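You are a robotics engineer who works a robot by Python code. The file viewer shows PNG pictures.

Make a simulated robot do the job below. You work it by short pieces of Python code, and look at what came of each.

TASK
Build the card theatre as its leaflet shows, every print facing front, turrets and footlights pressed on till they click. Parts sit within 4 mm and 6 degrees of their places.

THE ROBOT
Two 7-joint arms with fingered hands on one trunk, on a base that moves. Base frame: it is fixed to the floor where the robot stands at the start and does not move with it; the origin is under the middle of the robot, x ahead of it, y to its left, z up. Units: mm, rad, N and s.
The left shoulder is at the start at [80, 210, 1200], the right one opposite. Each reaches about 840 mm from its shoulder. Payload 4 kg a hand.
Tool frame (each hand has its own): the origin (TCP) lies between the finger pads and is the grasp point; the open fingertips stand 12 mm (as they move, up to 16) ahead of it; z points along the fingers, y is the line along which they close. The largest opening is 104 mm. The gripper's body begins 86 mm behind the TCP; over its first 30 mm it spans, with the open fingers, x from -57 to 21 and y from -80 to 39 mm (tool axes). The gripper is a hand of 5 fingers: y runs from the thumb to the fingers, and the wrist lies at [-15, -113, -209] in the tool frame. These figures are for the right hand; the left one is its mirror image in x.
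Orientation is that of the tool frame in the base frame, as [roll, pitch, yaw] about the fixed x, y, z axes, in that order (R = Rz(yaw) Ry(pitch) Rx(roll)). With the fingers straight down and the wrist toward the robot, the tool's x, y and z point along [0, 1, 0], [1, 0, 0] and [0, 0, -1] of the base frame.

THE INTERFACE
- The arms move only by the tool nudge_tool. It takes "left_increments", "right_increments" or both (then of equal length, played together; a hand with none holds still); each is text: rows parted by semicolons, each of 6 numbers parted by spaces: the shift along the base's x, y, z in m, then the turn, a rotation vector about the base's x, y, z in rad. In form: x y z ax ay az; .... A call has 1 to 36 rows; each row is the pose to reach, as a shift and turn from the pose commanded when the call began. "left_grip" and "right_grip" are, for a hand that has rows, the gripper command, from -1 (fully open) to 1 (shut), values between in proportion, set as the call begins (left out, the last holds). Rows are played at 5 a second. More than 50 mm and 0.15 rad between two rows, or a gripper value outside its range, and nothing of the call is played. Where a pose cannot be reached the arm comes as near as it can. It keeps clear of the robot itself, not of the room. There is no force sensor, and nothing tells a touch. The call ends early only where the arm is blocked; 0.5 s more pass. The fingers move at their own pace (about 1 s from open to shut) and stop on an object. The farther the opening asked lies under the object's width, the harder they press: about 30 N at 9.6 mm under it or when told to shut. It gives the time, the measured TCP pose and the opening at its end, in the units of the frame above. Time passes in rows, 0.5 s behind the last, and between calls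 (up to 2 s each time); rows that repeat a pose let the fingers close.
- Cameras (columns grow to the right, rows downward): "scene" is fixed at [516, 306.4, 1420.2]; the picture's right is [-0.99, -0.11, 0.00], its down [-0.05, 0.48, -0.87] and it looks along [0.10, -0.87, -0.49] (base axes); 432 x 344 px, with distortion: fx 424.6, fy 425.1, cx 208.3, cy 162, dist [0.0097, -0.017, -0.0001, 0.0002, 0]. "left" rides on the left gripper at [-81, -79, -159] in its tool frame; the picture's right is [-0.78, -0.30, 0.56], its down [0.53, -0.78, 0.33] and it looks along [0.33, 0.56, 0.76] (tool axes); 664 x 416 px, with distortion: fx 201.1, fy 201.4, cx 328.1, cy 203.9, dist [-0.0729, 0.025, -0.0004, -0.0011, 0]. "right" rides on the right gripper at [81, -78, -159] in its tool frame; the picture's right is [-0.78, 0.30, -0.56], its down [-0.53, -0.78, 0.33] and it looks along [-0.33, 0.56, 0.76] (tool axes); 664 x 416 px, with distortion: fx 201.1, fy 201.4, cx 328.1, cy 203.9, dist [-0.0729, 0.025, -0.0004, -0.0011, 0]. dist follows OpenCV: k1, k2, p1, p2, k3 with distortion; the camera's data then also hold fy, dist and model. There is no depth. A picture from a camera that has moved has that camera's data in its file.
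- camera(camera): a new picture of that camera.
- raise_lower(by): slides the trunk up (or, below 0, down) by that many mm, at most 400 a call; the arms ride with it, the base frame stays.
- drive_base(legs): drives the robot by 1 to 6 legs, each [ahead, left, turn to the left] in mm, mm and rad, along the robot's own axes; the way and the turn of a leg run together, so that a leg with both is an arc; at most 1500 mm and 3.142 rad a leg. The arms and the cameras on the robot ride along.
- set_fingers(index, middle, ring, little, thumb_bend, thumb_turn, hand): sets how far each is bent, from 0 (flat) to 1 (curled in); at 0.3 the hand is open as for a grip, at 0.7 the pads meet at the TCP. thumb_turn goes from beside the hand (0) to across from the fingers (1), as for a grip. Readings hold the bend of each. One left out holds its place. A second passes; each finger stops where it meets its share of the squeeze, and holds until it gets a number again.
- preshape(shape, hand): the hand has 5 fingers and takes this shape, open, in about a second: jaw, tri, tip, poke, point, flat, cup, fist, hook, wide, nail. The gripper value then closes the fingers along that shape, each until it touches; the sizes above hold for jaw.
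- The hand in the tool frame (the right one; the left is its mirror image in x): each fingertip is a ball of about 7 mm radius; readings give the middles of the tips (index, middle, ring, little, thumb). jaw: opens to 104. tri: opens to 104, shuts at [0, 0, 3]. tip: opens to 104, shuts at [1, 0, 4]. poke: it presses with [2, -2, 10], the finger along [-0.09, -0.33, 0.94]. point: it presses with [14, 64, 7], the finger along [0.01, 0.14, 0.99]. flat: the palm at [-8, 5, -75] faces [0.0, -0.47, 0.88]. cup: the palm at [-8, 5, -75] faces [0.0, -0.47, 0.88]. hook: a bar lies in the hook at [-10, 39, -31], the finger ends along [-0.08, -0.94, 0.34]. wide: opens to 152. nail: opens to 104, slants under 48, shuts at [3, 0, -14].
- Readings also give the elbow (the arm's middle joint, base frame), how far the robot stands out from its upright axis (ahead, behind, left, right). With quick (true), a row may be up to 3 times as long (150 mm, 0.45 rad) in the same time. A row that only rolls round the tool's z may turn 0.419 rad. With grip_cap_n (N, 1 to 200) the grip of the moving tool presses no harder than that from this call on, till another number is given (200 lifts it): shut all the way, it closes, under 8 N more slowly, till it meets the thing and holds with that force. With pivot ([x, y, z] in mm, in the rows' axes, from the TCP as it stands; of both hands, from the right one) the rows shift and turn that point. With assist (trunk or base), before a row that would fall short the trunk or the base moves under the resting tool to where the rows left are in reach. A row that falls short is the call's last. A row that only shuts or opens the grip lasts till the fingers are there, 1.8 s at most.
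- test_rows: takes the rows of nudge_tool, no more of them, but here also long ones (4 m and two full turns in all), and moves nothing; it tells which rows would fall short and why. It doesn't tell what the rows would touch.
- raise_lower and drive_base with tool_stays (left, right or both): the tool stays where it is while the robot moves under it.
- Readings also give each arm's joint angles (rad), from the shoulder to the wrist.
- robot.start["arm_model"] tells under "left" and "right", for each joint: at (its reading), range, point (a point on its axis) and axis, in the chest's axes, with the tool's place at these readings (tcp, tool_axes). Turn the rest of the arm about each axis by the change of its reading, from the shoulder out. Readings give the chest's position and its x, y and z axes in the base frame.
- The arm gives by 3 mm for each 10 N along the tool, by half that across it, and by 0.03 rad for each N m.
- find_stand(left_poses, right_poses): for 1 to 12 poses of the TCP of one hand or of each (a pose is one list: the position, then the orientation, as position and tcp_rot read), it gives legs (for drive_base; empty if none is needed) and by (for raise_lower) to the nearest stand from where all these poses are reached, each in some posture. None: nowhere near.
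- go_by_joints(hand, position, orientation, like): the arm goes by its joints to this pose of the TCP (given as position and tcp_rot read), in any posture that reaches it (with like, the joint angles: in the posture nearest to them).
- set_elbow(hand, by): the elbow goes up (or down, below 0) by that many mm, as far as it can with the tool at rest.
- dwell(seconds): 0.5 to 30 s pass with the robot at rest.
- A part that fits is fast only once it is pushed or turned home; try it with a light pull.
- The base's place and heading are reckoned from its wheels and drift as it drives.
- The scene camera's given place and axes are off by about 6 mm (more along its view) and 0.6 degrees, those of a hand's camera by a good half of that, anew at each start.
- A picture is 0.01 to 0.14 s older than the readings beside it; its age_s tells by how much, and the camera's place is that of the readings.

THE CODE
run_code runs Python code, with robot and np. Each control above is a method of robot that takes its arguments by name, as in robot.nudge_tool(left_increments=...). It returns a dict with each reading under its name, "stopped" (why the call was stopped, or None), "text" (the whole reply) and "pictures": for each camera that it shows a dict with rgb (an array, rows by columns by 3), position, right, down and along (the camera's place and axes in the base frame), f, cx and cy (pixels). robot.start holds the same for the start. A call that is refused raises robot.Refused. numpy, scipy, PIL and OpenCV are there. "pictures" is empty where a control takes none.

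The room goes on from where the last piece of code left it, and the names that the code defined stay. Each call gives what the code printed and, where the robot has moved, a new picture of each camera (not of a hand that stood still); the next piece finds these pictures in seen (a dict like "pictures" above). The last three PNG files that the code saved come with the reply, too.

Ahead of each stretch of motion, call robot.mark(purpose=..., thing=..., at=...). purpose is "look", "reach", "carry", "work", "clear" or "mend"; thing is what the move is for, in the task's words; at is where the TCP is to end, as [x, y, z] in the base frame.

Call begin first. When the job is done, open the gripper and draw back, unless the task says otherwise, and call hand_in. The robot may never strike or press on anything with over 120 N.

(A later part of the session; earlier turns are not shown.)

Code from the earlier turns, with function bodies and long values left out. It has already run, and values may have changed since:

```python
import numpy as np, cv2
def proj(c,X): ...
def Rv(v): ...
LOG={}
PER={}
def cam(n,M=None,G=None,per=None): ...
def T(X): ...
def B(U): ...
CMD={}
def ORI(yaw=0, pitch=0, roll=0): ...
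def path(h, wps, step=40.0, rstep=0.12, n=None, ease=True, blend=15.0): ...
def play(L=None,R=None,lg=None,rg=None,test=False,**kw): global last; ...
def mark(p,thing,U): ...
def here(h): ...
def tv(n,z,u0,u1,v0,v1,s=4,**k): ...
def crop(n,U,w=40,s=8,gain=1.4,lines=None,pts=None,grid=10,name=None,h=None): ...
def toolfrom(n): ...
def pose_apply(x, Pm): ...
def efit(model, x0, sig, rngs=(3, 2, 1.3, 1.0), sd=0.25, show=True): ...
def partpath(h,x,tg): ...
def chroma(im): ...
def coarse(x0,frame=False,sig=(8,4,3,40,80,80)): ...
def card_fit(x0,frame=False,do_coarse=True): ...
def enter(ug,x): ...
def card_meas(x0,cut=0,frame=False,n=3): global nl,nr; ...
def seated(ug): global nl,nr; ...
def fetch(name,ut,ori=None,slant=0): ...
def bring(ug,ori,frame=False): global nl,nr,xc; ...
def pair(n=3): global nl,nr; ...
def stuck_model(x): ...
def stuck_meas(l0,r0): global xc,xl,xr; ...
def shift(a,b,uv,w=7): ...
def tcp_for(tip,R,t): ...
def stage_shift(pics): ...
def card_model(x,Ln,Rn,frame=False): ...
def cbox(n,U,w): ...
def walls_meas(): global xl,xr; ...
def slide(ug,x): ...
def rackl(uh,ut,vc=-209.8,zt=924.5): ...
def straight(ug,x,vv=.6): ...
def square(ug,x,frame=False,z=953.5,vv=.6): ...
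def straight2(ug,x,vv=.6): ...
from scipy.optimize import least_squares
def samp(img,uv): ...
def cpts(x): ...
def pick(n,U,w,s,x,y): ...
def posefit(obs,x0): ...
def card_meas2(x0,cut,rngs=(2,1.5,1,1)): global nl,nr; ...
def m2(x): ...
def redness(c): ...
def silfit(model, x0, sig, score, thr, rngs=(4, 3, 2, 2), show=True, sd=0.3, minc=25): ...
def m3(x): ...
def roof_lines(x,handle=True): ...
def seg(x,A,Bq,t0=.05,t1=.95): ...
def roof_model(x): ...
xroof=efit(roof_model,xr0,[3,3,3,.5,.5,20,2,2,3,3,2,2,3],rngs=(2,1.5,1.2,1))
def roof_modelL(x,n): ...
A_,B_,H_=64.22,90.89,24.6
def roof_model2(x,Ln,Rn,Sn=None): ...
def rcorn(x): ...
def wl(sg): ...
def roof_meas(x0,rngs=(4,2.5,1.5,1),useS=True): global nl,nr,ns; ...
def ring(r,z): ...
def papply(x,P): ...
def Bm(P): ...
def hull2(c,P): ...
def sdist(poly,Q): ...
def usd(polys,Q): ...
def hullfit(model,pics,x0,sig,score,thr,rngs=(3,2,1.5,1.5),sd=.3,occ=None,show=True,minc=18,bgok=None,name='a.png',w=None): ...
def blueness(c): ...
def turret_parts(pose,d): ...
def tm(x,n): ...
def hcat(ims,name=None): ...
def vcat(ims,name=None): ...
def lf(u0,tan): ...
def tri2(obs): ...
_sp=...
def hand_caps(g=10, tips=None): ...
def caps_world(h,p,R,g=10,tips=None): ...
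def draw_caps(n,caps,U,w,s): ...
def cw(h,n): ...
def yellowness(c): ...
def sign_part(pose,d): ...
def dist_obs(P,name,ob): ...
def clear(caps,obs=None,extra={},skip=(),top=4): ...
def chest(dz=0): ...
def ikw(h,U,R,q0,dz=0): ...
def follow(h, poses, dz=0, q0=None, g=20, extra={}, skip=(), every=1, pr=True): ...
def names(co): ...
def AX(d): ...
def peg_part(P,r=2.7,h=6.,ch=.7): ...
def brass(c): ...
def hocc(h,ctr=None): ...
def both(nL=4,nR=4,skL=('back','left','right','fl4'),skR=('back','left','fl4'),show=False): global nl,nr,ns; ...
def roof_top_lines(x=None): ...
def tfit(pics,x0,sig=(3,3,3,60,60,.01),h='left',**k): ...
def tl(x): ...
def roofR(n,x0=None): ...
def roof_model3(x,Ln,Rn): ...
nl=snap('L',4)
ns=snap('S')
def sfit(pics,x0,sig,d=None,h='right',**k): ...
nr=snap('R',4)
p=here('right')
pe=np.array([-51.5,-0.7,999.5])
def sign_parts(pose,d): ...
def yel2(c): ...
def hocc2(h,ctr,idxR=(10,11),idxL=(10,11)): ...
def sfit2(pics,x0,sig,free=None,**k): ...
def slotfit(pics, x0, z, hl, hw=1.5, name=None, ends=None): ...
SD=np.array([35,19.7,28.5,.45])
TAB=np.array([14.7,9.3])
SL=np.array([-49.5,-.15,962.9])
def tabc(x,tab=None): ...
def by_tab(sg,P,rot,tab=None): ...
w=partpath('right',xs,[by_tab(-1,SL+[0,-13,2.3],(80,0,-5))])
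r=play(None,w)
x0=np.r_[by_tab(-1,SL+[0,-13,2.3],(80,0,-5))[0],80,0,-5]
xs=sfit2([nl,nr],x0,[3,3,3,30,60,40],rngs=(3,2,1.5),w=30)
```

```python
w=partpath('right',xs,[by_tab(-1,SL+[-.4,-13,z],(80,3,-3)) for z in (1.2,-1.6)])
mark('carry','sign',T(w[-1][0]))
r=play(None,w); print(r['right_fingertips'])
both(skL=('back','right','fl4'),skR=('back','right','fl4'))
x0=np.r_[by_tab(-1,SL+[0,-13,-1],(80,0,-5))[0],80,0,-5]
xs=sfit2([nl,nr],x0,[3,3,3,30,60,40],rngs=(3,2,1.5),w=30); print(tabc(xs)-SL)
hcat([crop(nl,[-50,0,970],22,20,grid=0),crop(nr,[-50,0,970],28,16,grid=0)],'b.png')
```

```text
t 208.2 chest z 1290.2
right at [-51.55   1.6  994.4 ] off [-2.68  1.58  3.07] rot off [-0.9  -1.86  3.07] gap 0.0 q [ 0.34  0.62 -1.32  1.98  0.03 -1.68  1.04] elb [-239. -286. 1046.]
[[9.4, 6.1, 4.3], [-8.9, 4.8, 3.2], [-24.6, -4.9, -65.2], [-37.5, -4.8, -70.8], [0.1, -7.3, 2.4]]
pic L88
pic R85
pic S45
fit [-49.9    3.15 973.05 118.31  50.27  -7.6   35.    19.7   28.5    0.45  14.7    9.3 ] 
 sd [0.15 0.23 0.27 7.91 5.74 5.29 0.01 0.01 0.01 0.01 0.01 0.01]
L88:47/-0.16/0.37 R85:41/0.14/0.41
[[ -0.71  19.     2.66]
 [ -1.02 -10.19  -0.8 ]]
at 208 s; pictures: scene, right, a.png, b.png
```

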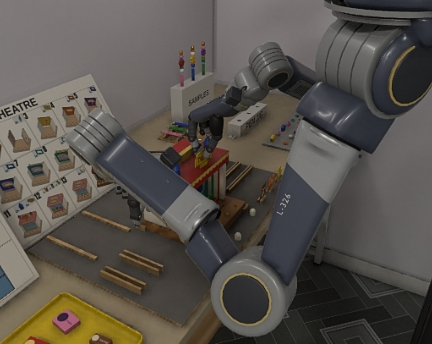

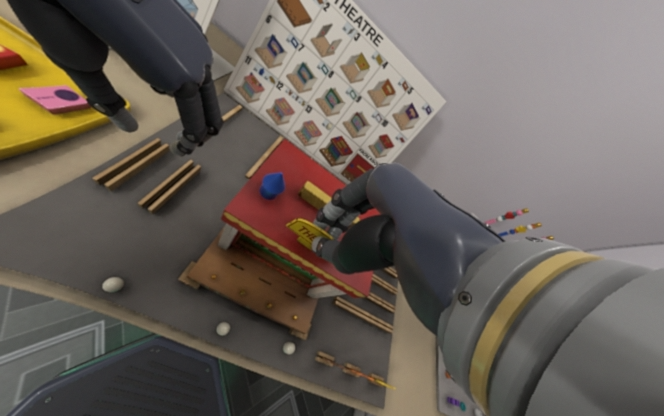

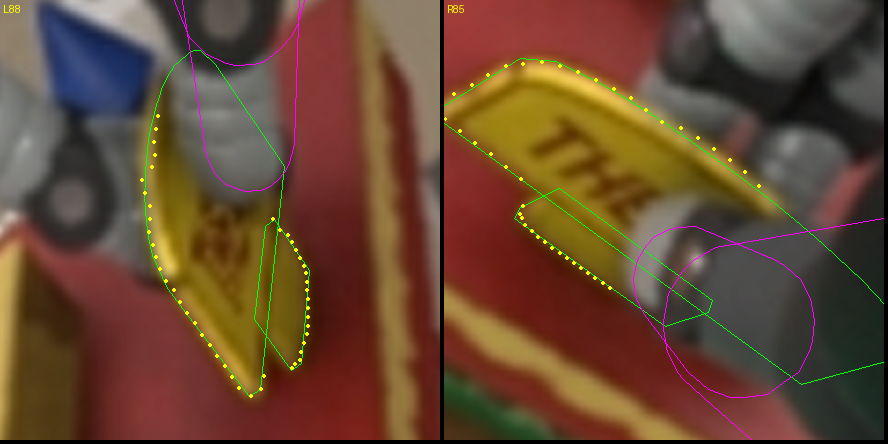

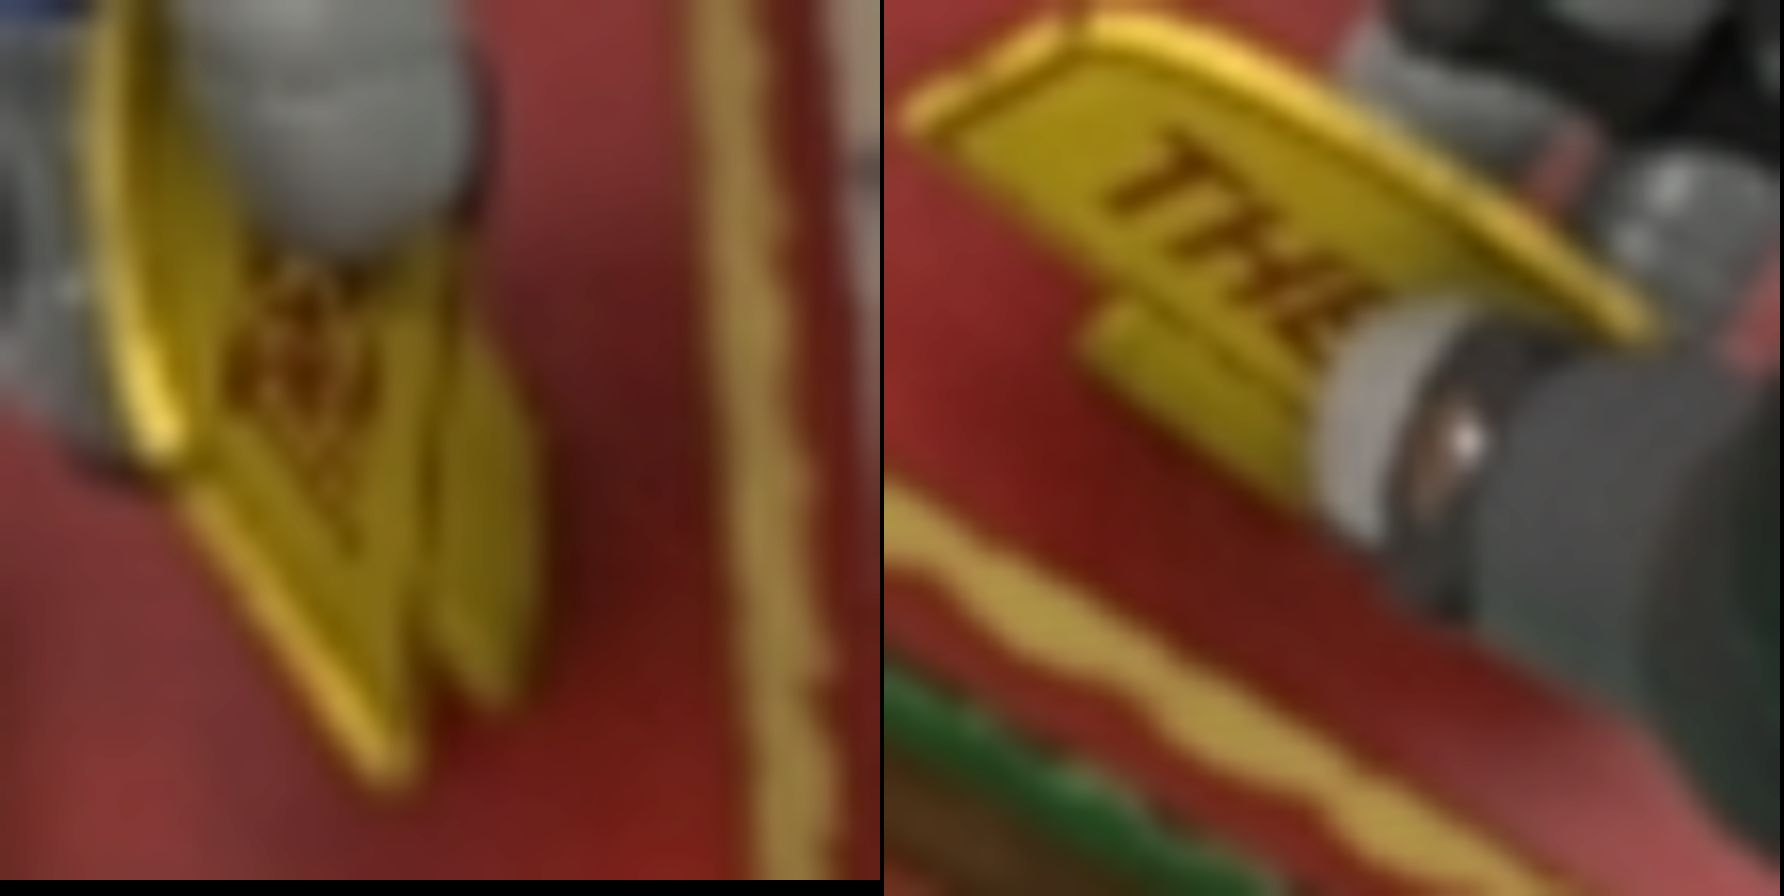

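```python
def tmatch(a,b,uv,w=5,r=4):
    A=LOG[a]['rgb'].astype(float); Bi=LOG[b]['rgb'].astype(float); gx,gy=np.meshgrid(np.arange(-w,w+1.),np.arange(-w,w+1.)); g=np.stack([gx,gy],-1)
    ta=samp(A,np.array(uv)+g); ta=(ta-ta.mean((0,1)))/ta.std()
    def f(d):
        tb=samp(Bi,np.array(uv)+g+d); return ((tb-tb.mean((0,1)))/tb.std()-ta).ravel()
    best=min(((np.sum(f(np.array([i,j],float))**2),i,j) for i in range(-r,r+1) for j in range(-r,r+1)))
    s=least_squares(f,np.array(best[1:],float)+.01,diff_step=None,x_scale=1,method='lm',jac=lambda d:np.stack([(f(d+e*.3)-f(d-e*.3))/.6 for e in np.eye(2)],1)); return np.round(s.x,2)
x84=np.r_[-50.37,1.1,977.14,81.5,6.3,0]
for P in ([-1,18,10],[-1,10,10],[-1,33,18],[-1,33,1],[-1,14,-3]):
    uv=proj(cam('R84'),B(pose_apply(x84,P))); print(P,tmatch('R83','R84',uv,3),tmatch('R84','R85',uv,3))
for P in ([-1,15,10],[-1,34,18],[-1,34,1],[-1,14,-6],[-1,-14,-6]):
    uv=proj(cam('L87'),B(pose_apply(x84,P))); d=tmatch('L87','L88',uv,3); print(P,d,proj(cam('L88'),B(pose_apply(x84,P)+[.6,-.2,-4.7]))-uv)
print([T(toolfrom(n)[0]) for n in('R83','R84','R85')])
```

```text
[-1, 18, 10] [-0.02  0.01] [ 0.2  -0.47]
[-1, 10, 10] [-0.11  0.  ] [ 0.   -0.08]
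[-1, 33, 18] [0.11 0.07] [ 1.31 -1.03]
[-1, 33, 1] [-0.13  0.07] [-0.04 -0.89]
[-1, 14, -3] [-0.15 -0.07] [-0.45  0.73]
[-1, 15, 10] [0.92 3.73] [1.87 3.46]
[-1, 34, 18] [0.04 3.58] [2.1  3.65]
[-1, 34, 1] [-0.19  2.22] [1.83 3.24]
[-1, 14, -6] [1.49 3.2 ] [1.65 3.12]
[-1, -14, -6] [1.26 3.86] [1.55 3.12]
[array([ -55.39,   -1.25, 1000.67]), array([-53.22,   0.68, 998.41]), array([-52.3 ,  -0.03, 994.1 ])]
at 208 s; pictures: none, as the robot has not moved
```

```python
xe=np.r_[xs[:6]]; xe[1]=2.2; xe[3]=108; xe[4]=40; xe[2]=972.2; print(tabc(xe)-SL)
w=partpath('right',xe,[by_tab(-1,SL+[-.4,-14.6,-1.2],(105,30,-5)),by_tab(-1,SL+[-.2,-14.9,-2.6],(70,20,-5)),by_tab(-1,SL+[-.2,-14.8,-5],(30,10,-5))])
mark('carry','sign',T(w[-1][0]))
r=play(None,w); print(r['right_fingertips'])
both(skL=('back','right','fl4'),skR=('back','right','fl4'))
def sfit3(pics,x0,sig,**k): return hullfit(lambda x,n:sign_part(x[:6],SD),pics,x0[:6],sig,yel2,.38,occ=hocc2('right',None),bgok=lambda c:yel2(c)<.25,**k)
x0=np.r_[by_tab(-1,SL+[0,-14.7,-4],(40,10,-5))[0],40,10,-5]
xs=sfit3([nl,nr],x0,[3,3,3,50,60,40],rngs=(4,3,2,1.5),w=30); print(tabc(xs)-SL)
hcat([crop(nl,[-50,0,970],22,20,grid=0),crop(nr,[-50,0,970],28,16,grid=0)],'b.png')
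```

```text
[[ -0.63  17.97   1.64]
 [ -0.91 -11.26  -1.52]]
t 209.1 chest z 1290.2
right at [-51.04   0.95 990.6 ] off [-1.88  1.95  3.92] rot off [4.65 1.5  1.32] gap 0.0 q [ 0.29  0.64 -1.34  1.96 -0.02 -1.73  1.05] elb [-232. -277. 1045.]
[[8.9, 7.1, 4.2], [-8.9, 4.8, 3.2], [-24.6, -4.9, -65.2], [-37.5, -4.8, -70.8], [0.1, -7.3, 2.4]]
pic L89
pic R86
pic S46
fit [-55.73   2.86 971.55 114.26 362.91  44.45] 
 sd [ 0.38  0.42  0.41 10.69 10.99 15.12]
L89:33/-0.03/0.71 R86:26/0.09/0.77
[[ -9.89  18.57   1.77]
 [ -9.21 -10.62  -1.74]]
at 209 s; pictures: scene, right, a.png, b.png
```

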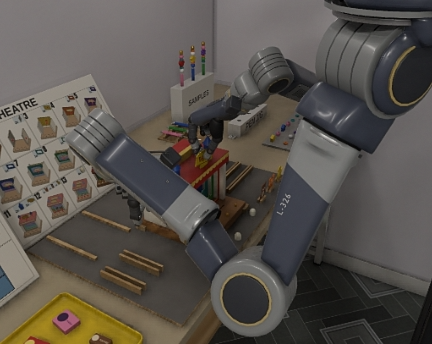

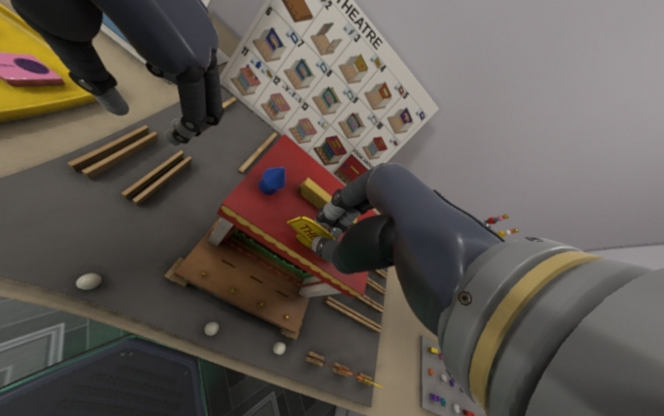

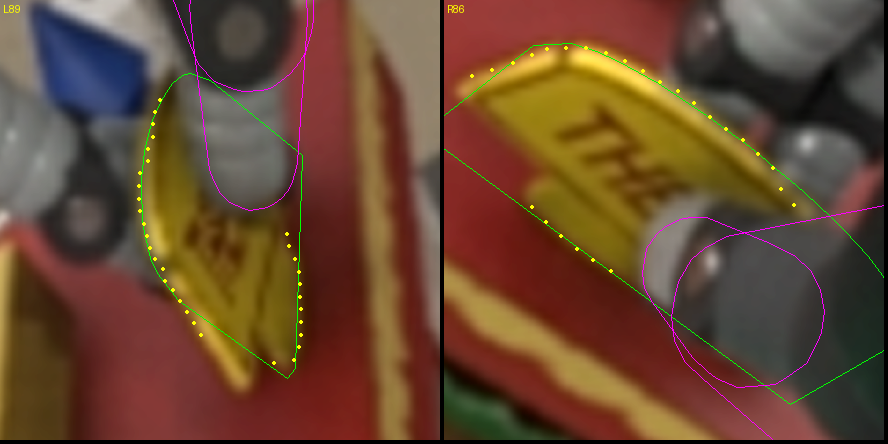

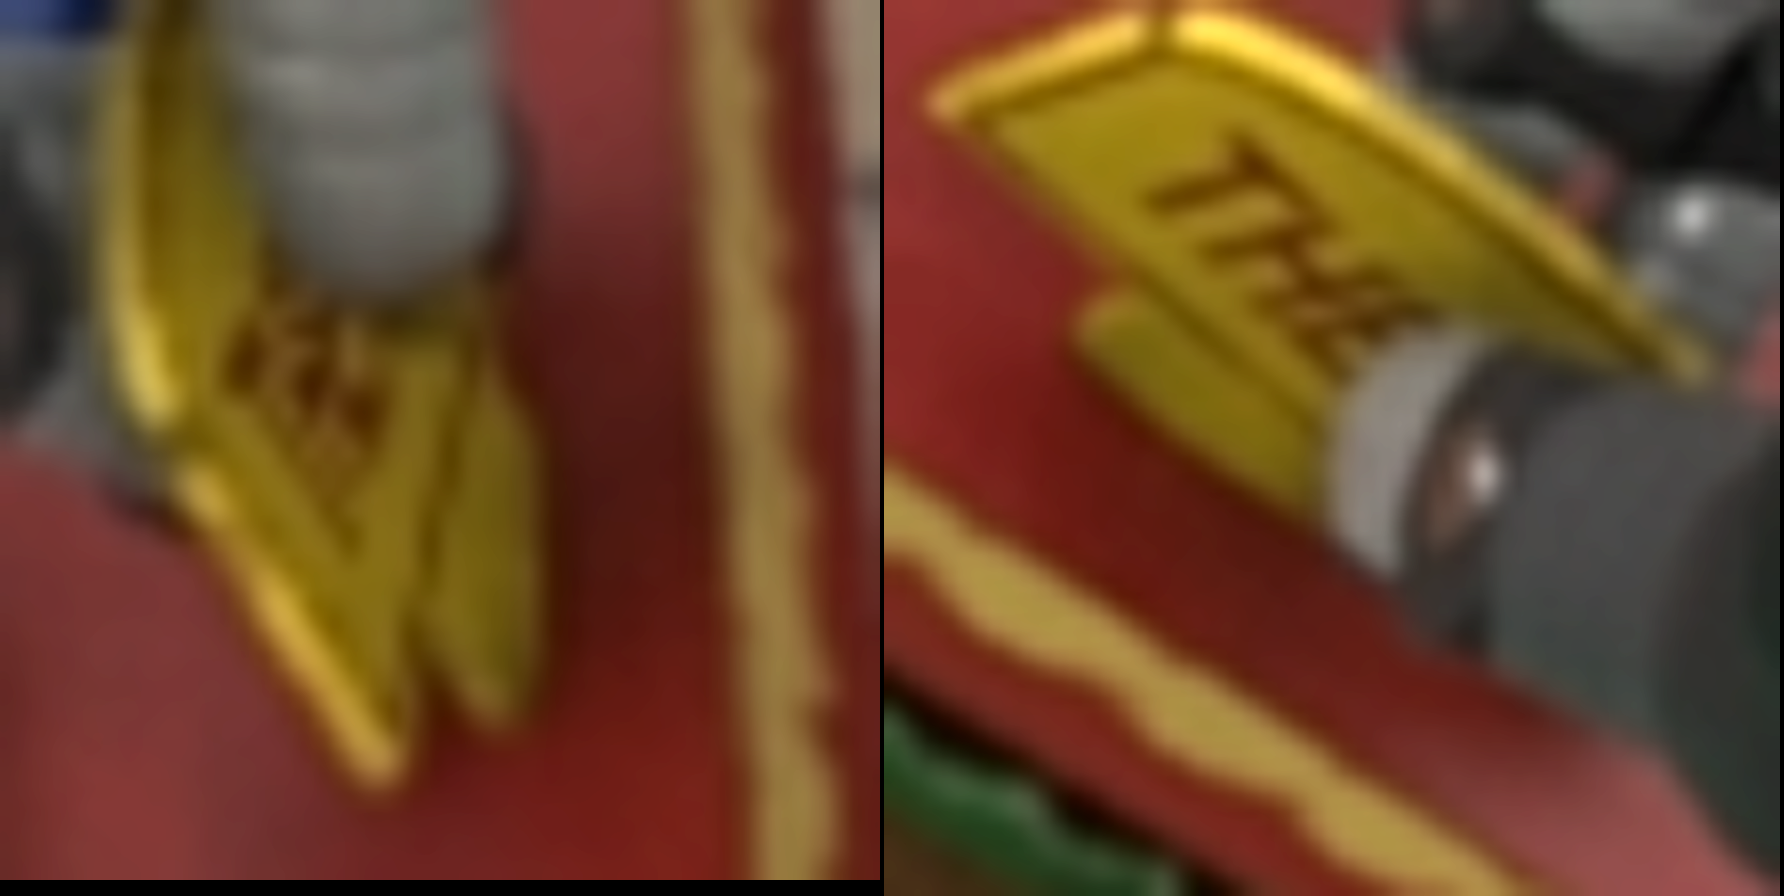

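```python
def clipz(P,z0):
    P=np.asarray(P); up_=P[P[:,2]>=z0]; dn=P[P[:,2]<z0]
    if len(dn)==0: return P
    if len(up_)==0: return P*[1,1,0]+[0,0,z0]
    X=[a+(b-a)*(a[2]-z0)/(a[2]-b[2]) for a in up_ for b in dn]
    return np.r_[up_,X]
def sfit4(pics,x0,sig,**k):
    def md(x,n):
        a,b=sign_parts(x[:6],np.r_[SD,TAB]); return [a,clipz(b,SL[2])]
    return hullfit(md,pics,x0[:6],sig,yel2,.38,occ=hocc2('right',None),bgok=lambda c:yel2(c)<.25,**k)
x0=np.r_[by_tab(1,SL+[-.7,17.8,.3],(190,60,-5))[0],190,60,-5]
xs=sfit4([nl,nr],x0,[3,3,3,80,60,40],rngs=(4,3,2,1.5),w=30); print(tabc(xs)-SL)
x88=sfit4(['L88','R85'],xe,[3,3,3,80,60,40],rngs=(3,2,1.5),name=None); print(tabc(x88)-SL)
```

```text
fit [-50.06   2.62 971.6  189.99  42.16  -9.66] 
 sd [0.1  0.19 0.2  8.6  5.86 5.22]
L89:46/-0.11/0.30 R86:44/0.10/0.38
[[-0.74 18.97  2.34]
 [-1.14 -9.9  -3.2 ]]
fit [-49.83   2.97 972.82 120.15  49.6   -8.61] 
 sd [0.14 0.26 0.26 8.58 5.22 4.64]
L88:49/-0.15/0.34 R85:40/0.12/0.42
[[ -0.61  18.83   2.46]
 [ -0.95 -10.36  -1.06]]
at 209 s; pictures: a.png
```

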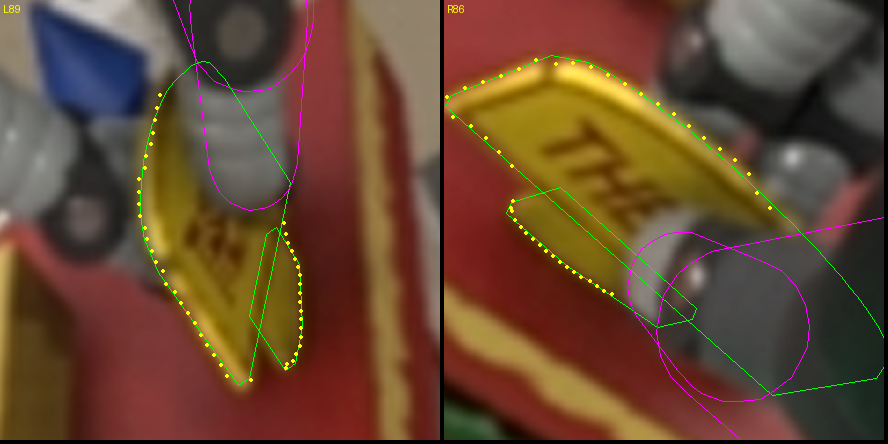

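```python
Lc=tabc(xs)[0]
w=partpath('right',xs,[by_tab(1,Lc+[0,0,2.6],(165,30,-5)),by_tab(1,Lc+[.2,-2.3,2.8],(150,20,-5)),by_tab(1,Lc+[.3,-4.6,2.8],(135,15,-5))])
mark('carry','sign',T(w[-1][0]))
r=play(None,w); print(r['right_fingertips'])
both(skL=('back','right','fl4'),skR=('back','right','fl4'))
x0=np.r_[by_tab(1,Lc+[0,-4,1.5],(135,20,-5))[0],135,20,-5]
xs=sfit4([nl,nr],x0,[3,3,3,80,60,40],rngs=(4,3,2,1.5),w=30); print(tabc(xs)-SL)
hcat([crop(nl,[-50,0,970],22,20,grid=0),crop(nr,[-50,0,970],28,16,grid=0)],'b.png')
```

```text
t 209.9 chest z 1290.0
right at [-49.83  -2.23 991.3 ] off [-0.32  1.95  0.9 ] rot off [1.93 7.07 2.91] gap 0.0 q [ 0.26  0.66 -1.36  1.95 -0.05 -1.77  1.04] elb [-226. -277. 1048.]
[[8.9, 7.1, 4.2], [-8.9, 4.8, 3.2], [-25.0, -4.1, -64.3], [-37.5, -4.8, -70.8], [0.1, -7.3, 2.4]]
pic L90
pic R87
pic S47
fit [-49.71  -0.94 971.74 199.18  45.45  -4.74] 
 sd [0.1  0.21 0.19 8.29 6.48 5.06]
L90:47/0.04/0.36 R87:46/0.12/0.47
[[ -0.49  15.46   2.64]
 [ -0.76 -13.35  -3.17]]
at 210 s; pictures: scene, right, a.png, b.png
```

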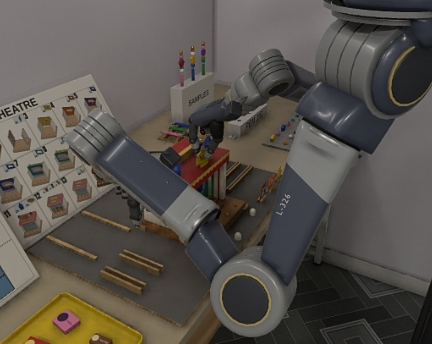

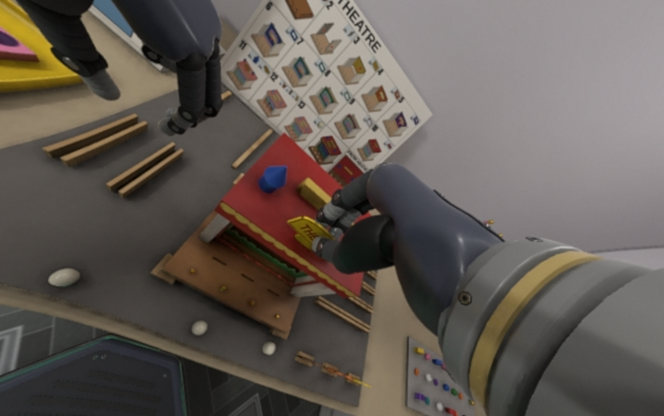

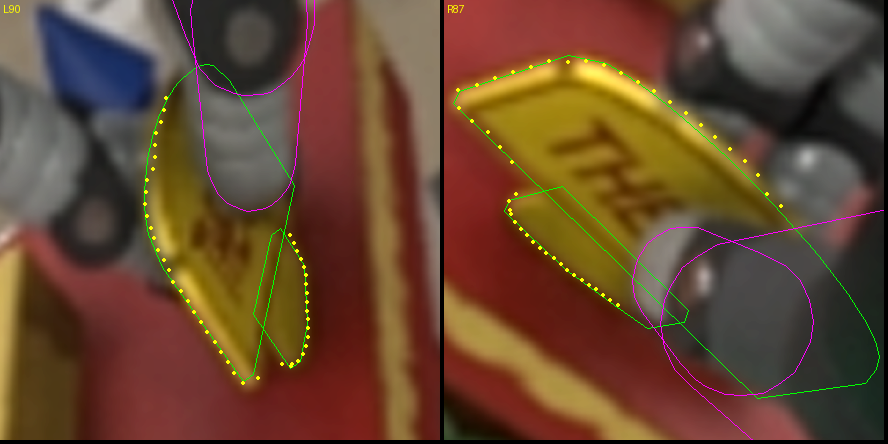

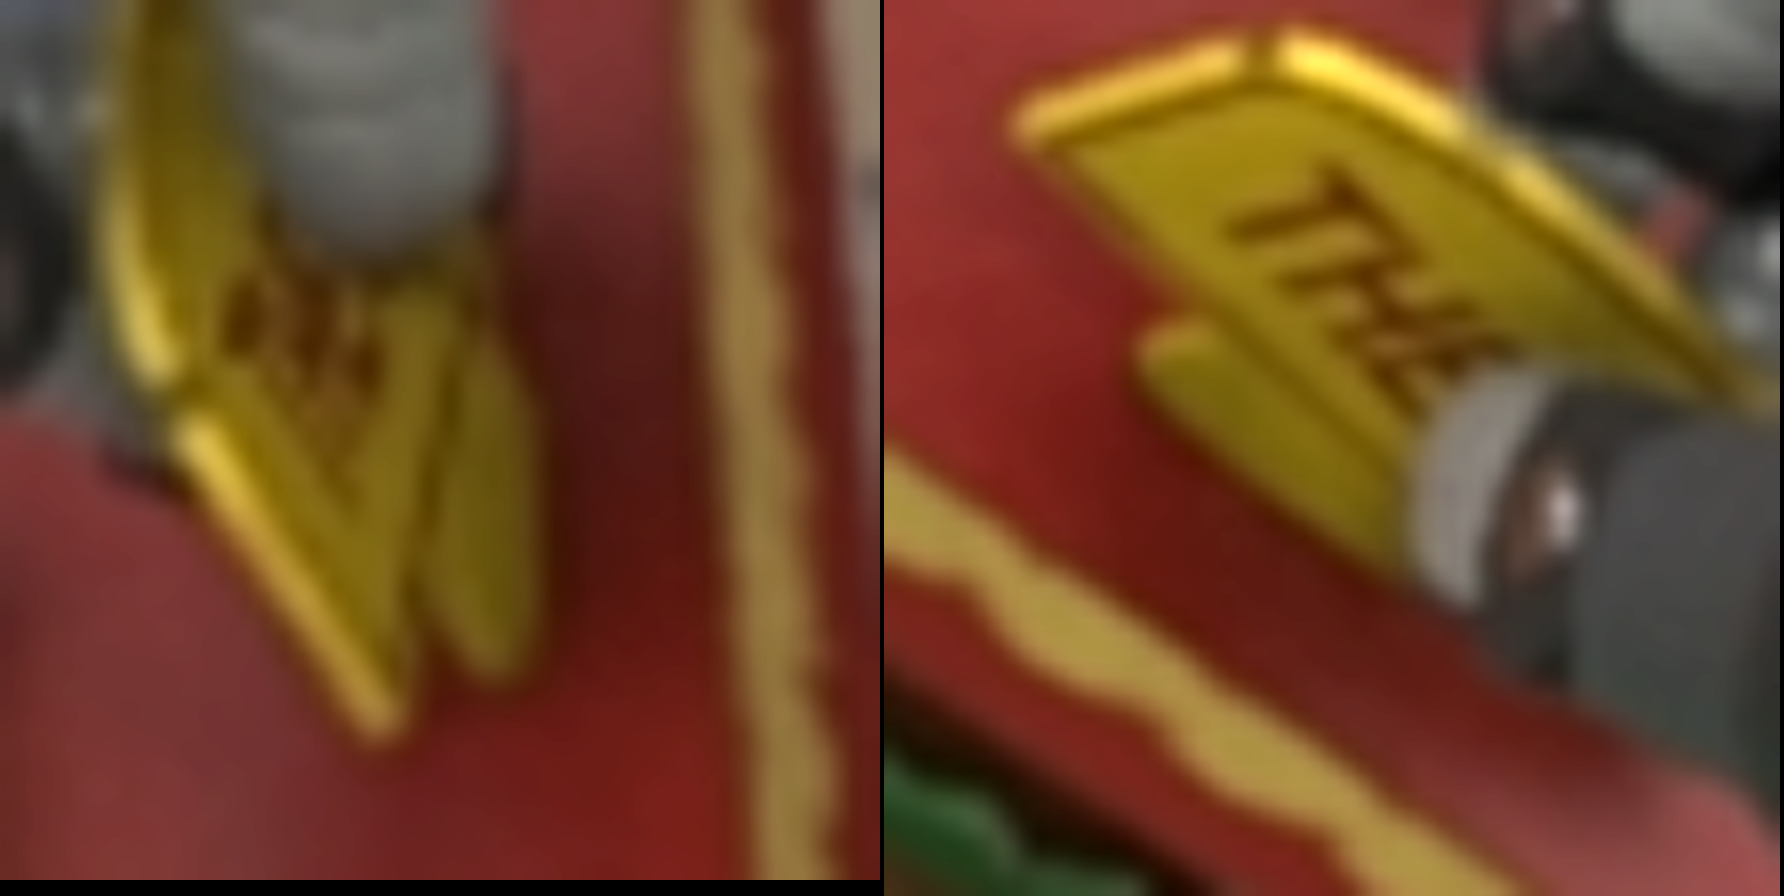

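```python
def by_pt(q,P,rot): return (np.array(P,float)-Rv(np.array(rot,float)/1000)@np.array(q,float),rot)
qv=[0,-14.7,-4.4]; Pv=pose_apply(xs,qv); print(Pv-SL)
w=partpath('right',xs,[by_pt(qv,Pv+[0,-.2,-.3],(150,35,-5)),by_pt(qv,Pv+[0,-.2,-1.0],(95,25,-5))])
mark('carry','sign',T(w[-1][0]))
r=play(None,w); print(r['right_fingertips'])
both(skL=('back','right','fl4'),skR=('back','right','fl4'))
x0=np.r_[by_pt(qv,Pv+[0,0,-.5],(120,30,-5))[0],120,30,-5]
xs=sfit4([nl,nr],x0,[3,3,3,80,60,40],rngs=(4,3,2,1.5),w=30); print(tabc(xs)-SL)
hcat([crop(nl,[-50,0,970],22,20,grid=0),crop(nr,[-50,0,970],28,16,grid=0)],'b.png')
```

```text
[ -0.54 -14.32   1.63]
t 210.6 chest z 1290.1
right at [-51.67   0.89 990.6 ] off [-1.63  2.55  2.62] rot off [ 2.78 -1.19  0.58] gap 0.0 q [ 0.17  0.71 -1.36  1.9  -0.09 -1.84  1.04] elb [-208. -260. 1059.]
[[8.9, 7.1, 4.2], [-8.9, 4.8, 3.2], [-25.0, -4.1, -64.3], [-37.5, -4.8, -70.8], [0.1, -7.3, 2.4]]
pic L91
pic R88
pic S48
fit [-49.74   1.87 971.73 183.17  31.88  -0.55] 
 sd [0.09 0.21 0.18 7.72 5.86 4.57]
L91:47/0.03/0.37 R88:47/0.02/0.51
[[ -0.48  18.17   2.37]
 [ -0.59 -10.74  -2.99]]
at 211 s; pictures: scene, right, a.png, b.png
```

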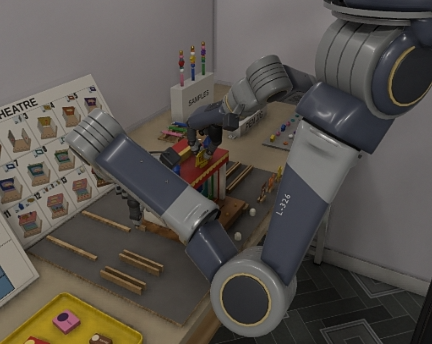

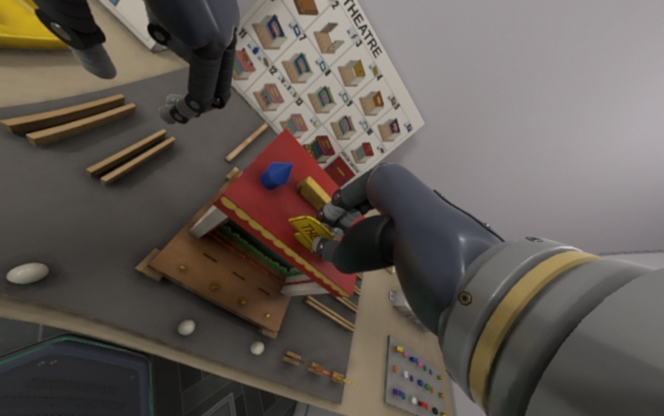

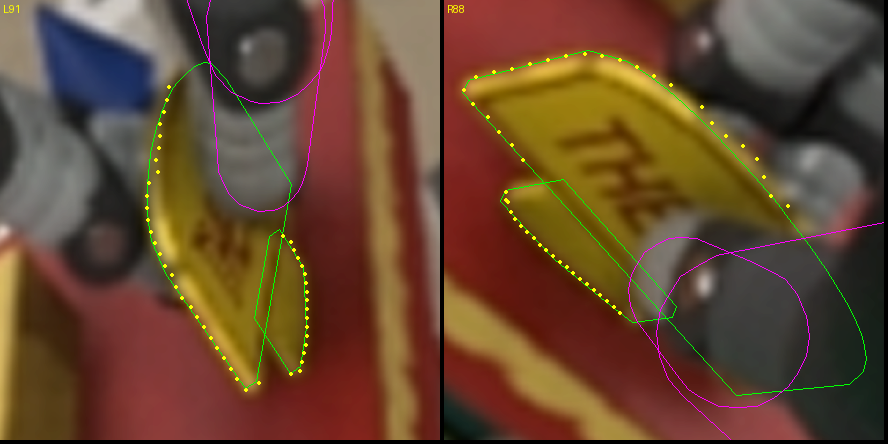

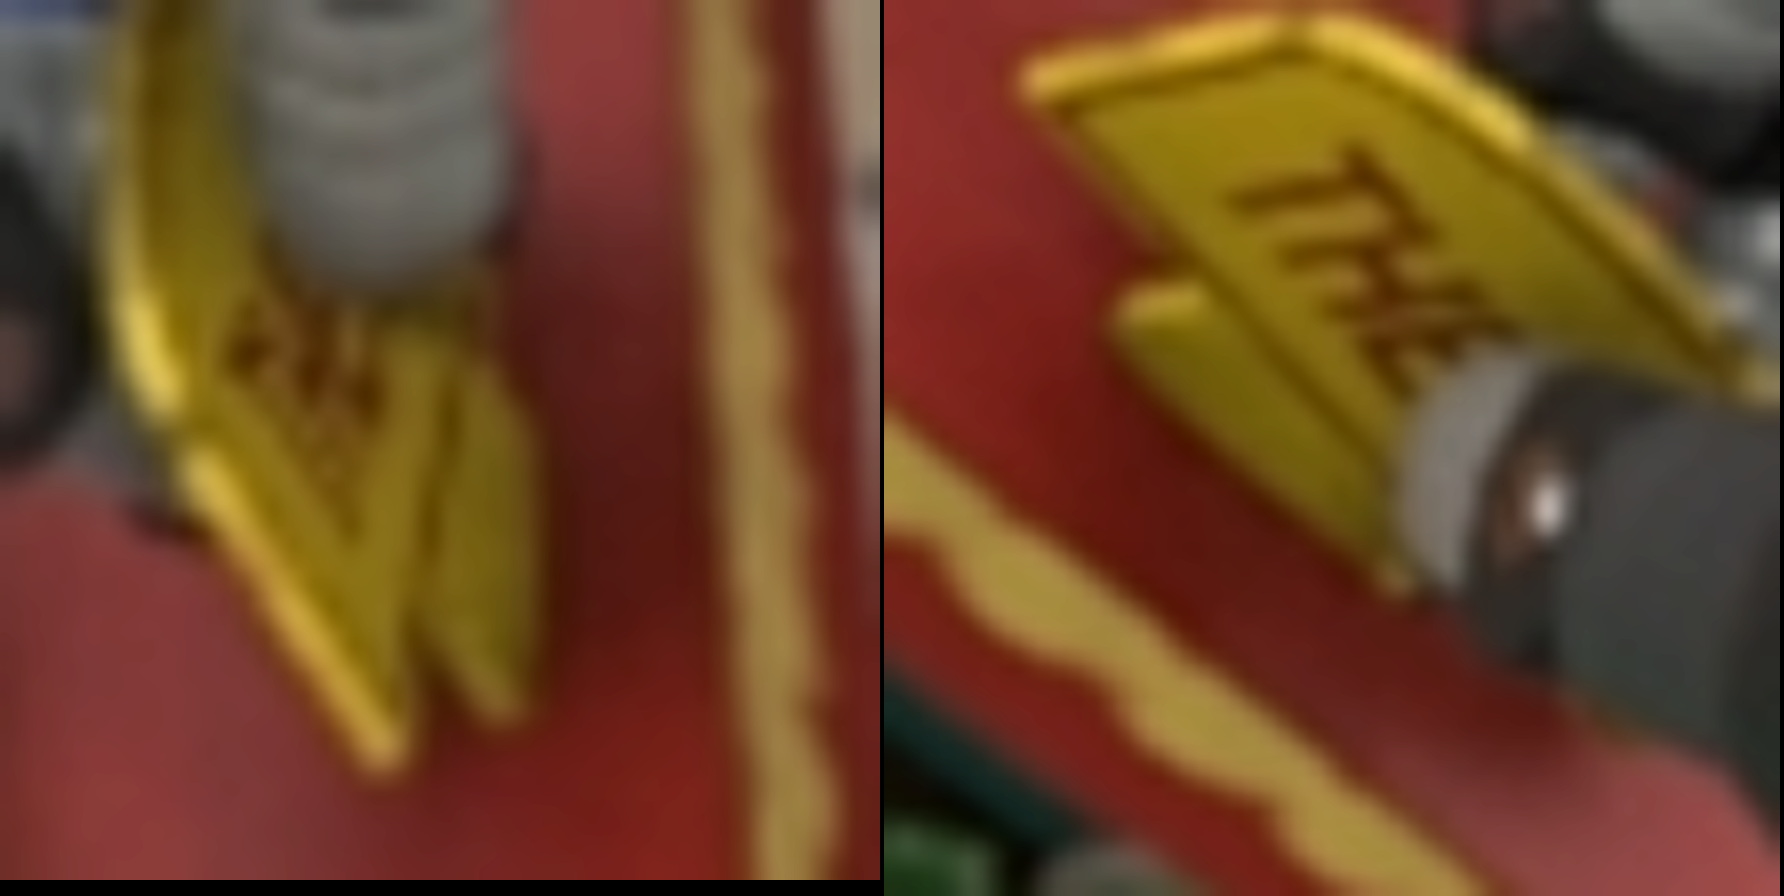

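```python
p=here('right'); R=CMD['right'][1]
mark('mend','sign',p+[0,-5,-2])
r=play(None,[(B(p+d),R) for d in ([.2,-3,.3],[.3,-5.8,.2],[.3,-5.4,-2.2])]); print(r['right_fingertips'])
both(skL=('back','right','fl4'),skR=('back','right','fl4'))
x0=xs+[0,-4.5,-1.5,-40,0,0]
xs=sfit4([nl,nr],x0,[3,3,3,80,60,40],rngs=(4,3,2,1.5),w=30); print(tabc(xs)-SL)
hcat([crop(nl,[-50,0,970],22,15,grid=0),crop(nr,[-50,0,970],28,12,grid=0),crop(ns,[-50,0,975],16,20,grid=0)],'b.png')
```

```text
t 211.4 chest z 1288.7
right at [-50.39  -4.89 989.3 ] off [-0.65  2.16  3.52] rot off [ 1.79 -1.25  3.58] gap 0.0 q [ 0.2   0.69 -1.38  1.91 -0.1  -1.83  1.03] elb [-215. -267. 1057.]
[[8.9, 7.1, 4.2], [-8.9, 4.8, 3.2], [-25.0, -4.1, -64.3], [-37.5, -4.8, -70.8], [0.1, -7.3, 2.4]]
pic L92
pic R89
pic S49
fit [-49.48  -4.66 968.65 114.84  42.04   1.62] 
 sd [0.08 0.19 0.3  9.46 8.17 4.83]
L92:47/-0.00/0.26 R89:44/0.05/0.50
[[ -0.36  11.16  -1.79]
 [ -0.39 -18.05  -5.16]]
at 211 s; pictures: scene, right, a.png, b.png
```

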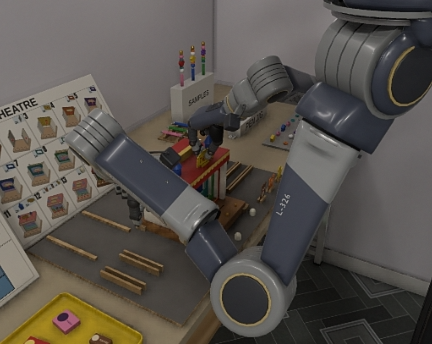

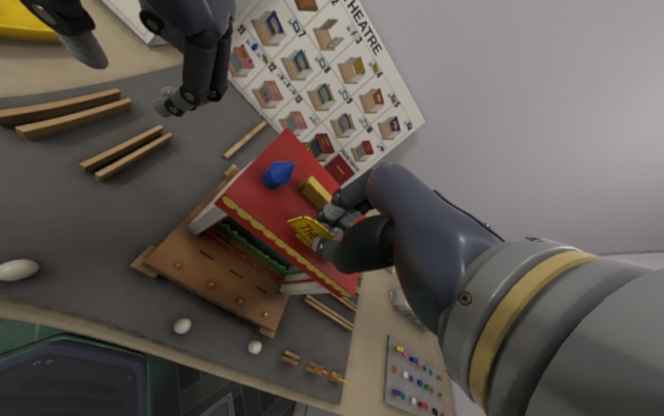

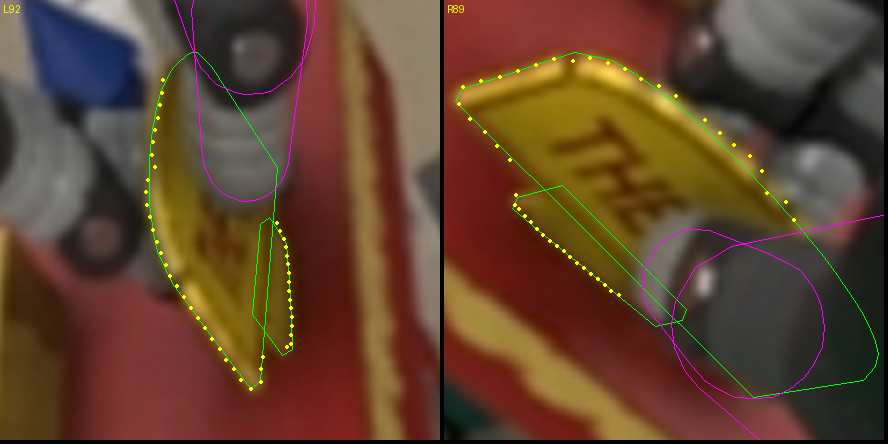

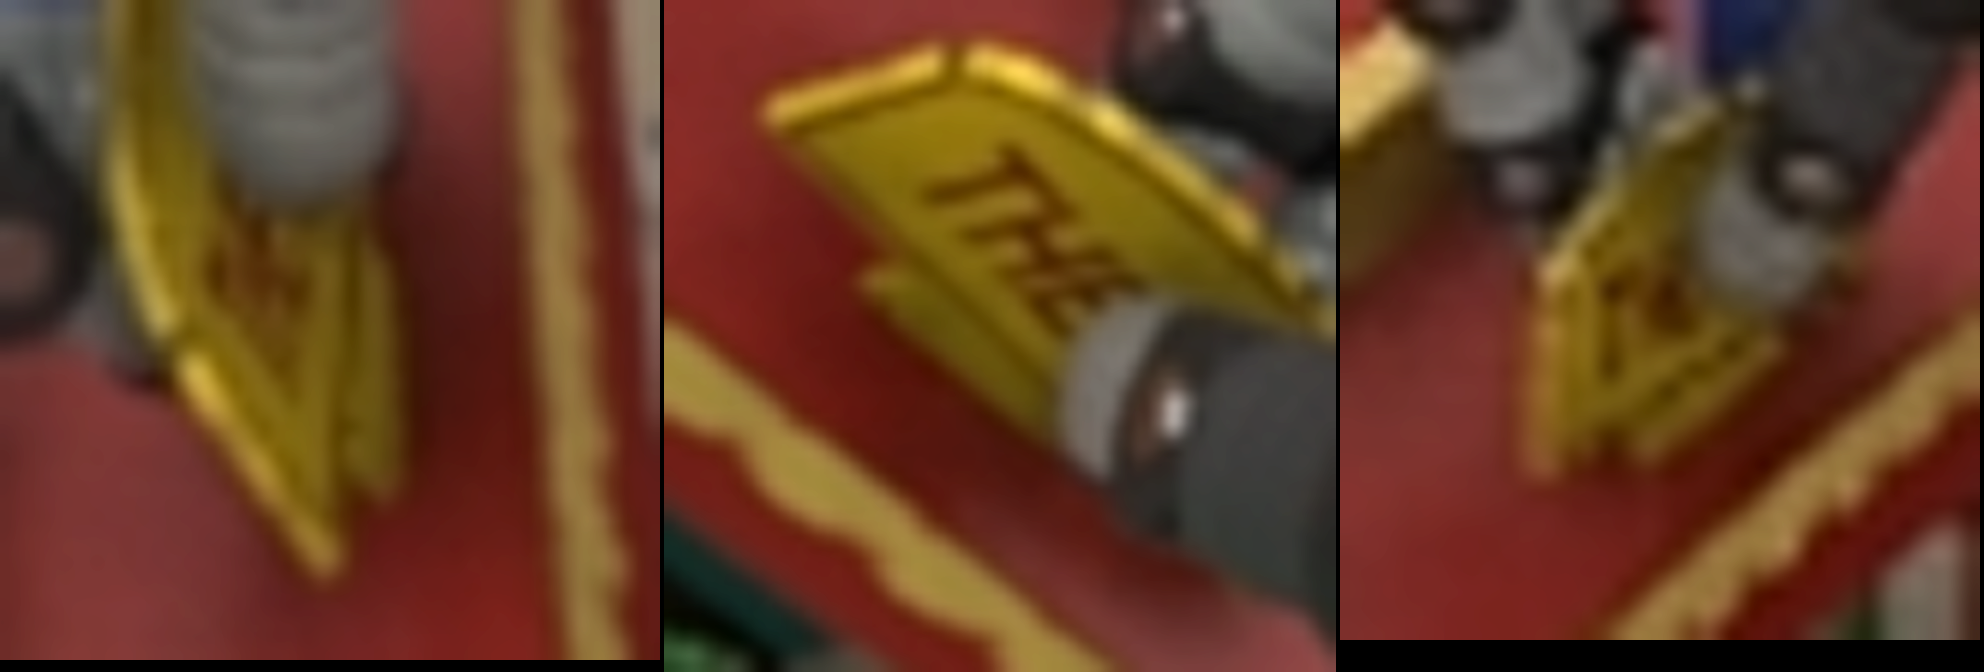

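```python
def roof_model4(x,Ln,Rn):
    a,b,h=A_,B_,H_; M=[]
    def ad(n,A,Bq,k,t0=.05,t1=.95,kind=0):
        if n: M.append((n,*seg(x,A,Bq,t0,t1),k,kind))
    ad(Ln,[a,b,0],[-a,b,0],10); ad(Ln,[a,b,-h],[-a,b,-h],8,.3,.95); ad(Ln,[a,b,0],[a,-b,0],6,.03,.5); ad(Ln,[-a,b,0],[-a,-b,0],12); ad(Ln,[-a,-b,0],[a,-b,0],3,.03,.2)
    ad(Rn,[a,b,0],[-a,b,0],10); ad(Rn,[a,b,0],[a,-b,0],6,.03,.45); ad(Rn,[-a,b,0],[-a,-b,0],12,.05,.85)
    return M
for Ln,Rn in (('L86','R83'),('L89','R86'),('L90','R87'),('L91','R88'),(nl,nr)):
    x=efit(lambda x:roof_model4(x,Ln,Rn),np.r_[-.5,-1,964,0,0,-5],[3,3,1,3,3,20],rngs=(3,2,1.5,1),show=False); print(Ln,x,pose_apply(x,[-50,0,0]))
Ls=roof_lines(np.r_[0,0,964,0,0,0,xroof[6:9]])+wl(1)+wl(-1)
hcat([crop(nl,[0,0,930],110,4,lines=Ls,grid=0),crop(nr,[0,0,950],110,4,lines=Ls,grid=0)],'a.png')
```

```text
L86 [ -0.45   1.07 963.17  -2.28   0.42  -6.2 ] [-50.45   1.38 963.19]
L89 [ -0.69   2.83 963.44  -0.13  -2.44  -3.29] [-50.69   3.   963.32]
L90 [ -0.51  -0.61 963.53  -0.78  -0.58  -4.49] [-50.5   -0.39 963.5 ]
L91 [ -0.69   2.12 963.76  -2.14   0.8   -6.95] [-50.69   2.46 963.8 ]
L92 [ -0.67  -3.13 963.85   1.81   0.53  -3.42] [-50.67  -2.96 963.88]
at 211 s; pictures: a.png
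```

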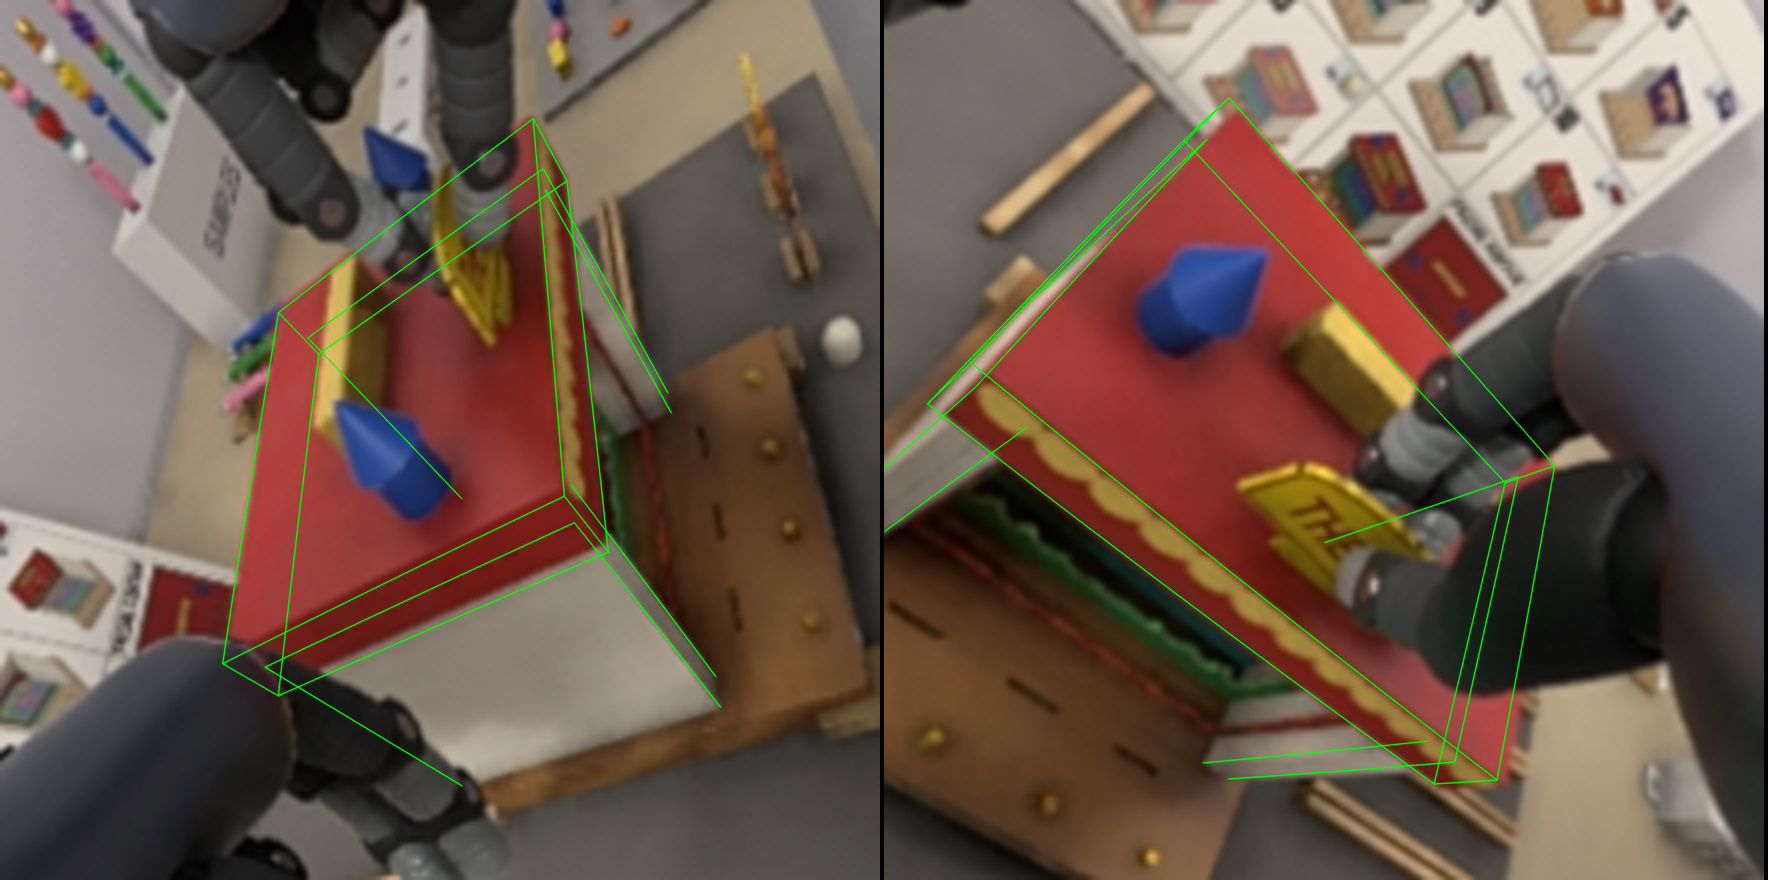

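```python
p=here('right'); R=CMD['right'][1]
mark('carry','sign',p+[0,6.3,-5])
r=play(None,[(B(p+d),R) for d in ([0,2,-1.8],[-.1,4.2,-3.6],[-.2,6.2,-5])]); print(r['right_fingertips'])
both(skL=('back','right','fl4'),skR=('back','right','fl4'))
def sfit5(pics,x0,sig,**k): return hullfit(lambda x,n:sign_part(x[:6],SD),pics,x0[:6],sig,yel2,.38,occ=hocc2('right',None),bgok=lambda c:yel2(c)<.25,**k)
xs=sfit5([nl,nr],[-49.8,0,964.3,10,20,0],[3,3,3,80,60,40],rngs=(3,2,1.5),w=30)
x=efit(lambda x:roof_model4(x,nl,nr),np.r_[-.5,-.5,964,0,0,-5],[3,3,1,3,3,20],rngs=(3,2,1.5,1),show=False); print('roof',x)
hcat([crop(nl,[-50,0,970],22,15,grid=0),crop(nr,[-50,0,970],28,12,grid=0),crop(ns,[-50,0,975],16,20,grid=0)],'b.png')
```

```text
t 212.4 chest z 1288.7
right at [-49.99   0.33 984.6 ] off [-0.05  1.18  3.82] rot off [-2.46  2.41  2.82] gap 0.0 q [ 0.17  0.69 -1.37  1.88 -0.1  -1.83  1.04] elb [-213. -263. 1058.]
[[8.9, 7.1, 4.2], [-9.1, 4.2, 3.0], [-25.0, -4.1, -64.3], [-37.5, -4.8, -70.8], [0.1, -7.3, 2.4]]
pic L93
pic R90
pic S50
fit [-50.83  -0.71 964.29  45.65  39.28 -19.05] 
 sd [ 0.53  0.26  0.63 16.89  7.71 15.18]
L93:41/-0.08/0.46 R90:33/0.18/0.58
roof [ -1.05  -0.02 964.39  -0.6    1.68  -5.88]
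at 212 s; pictures: scene, right, a.png, b.png
```

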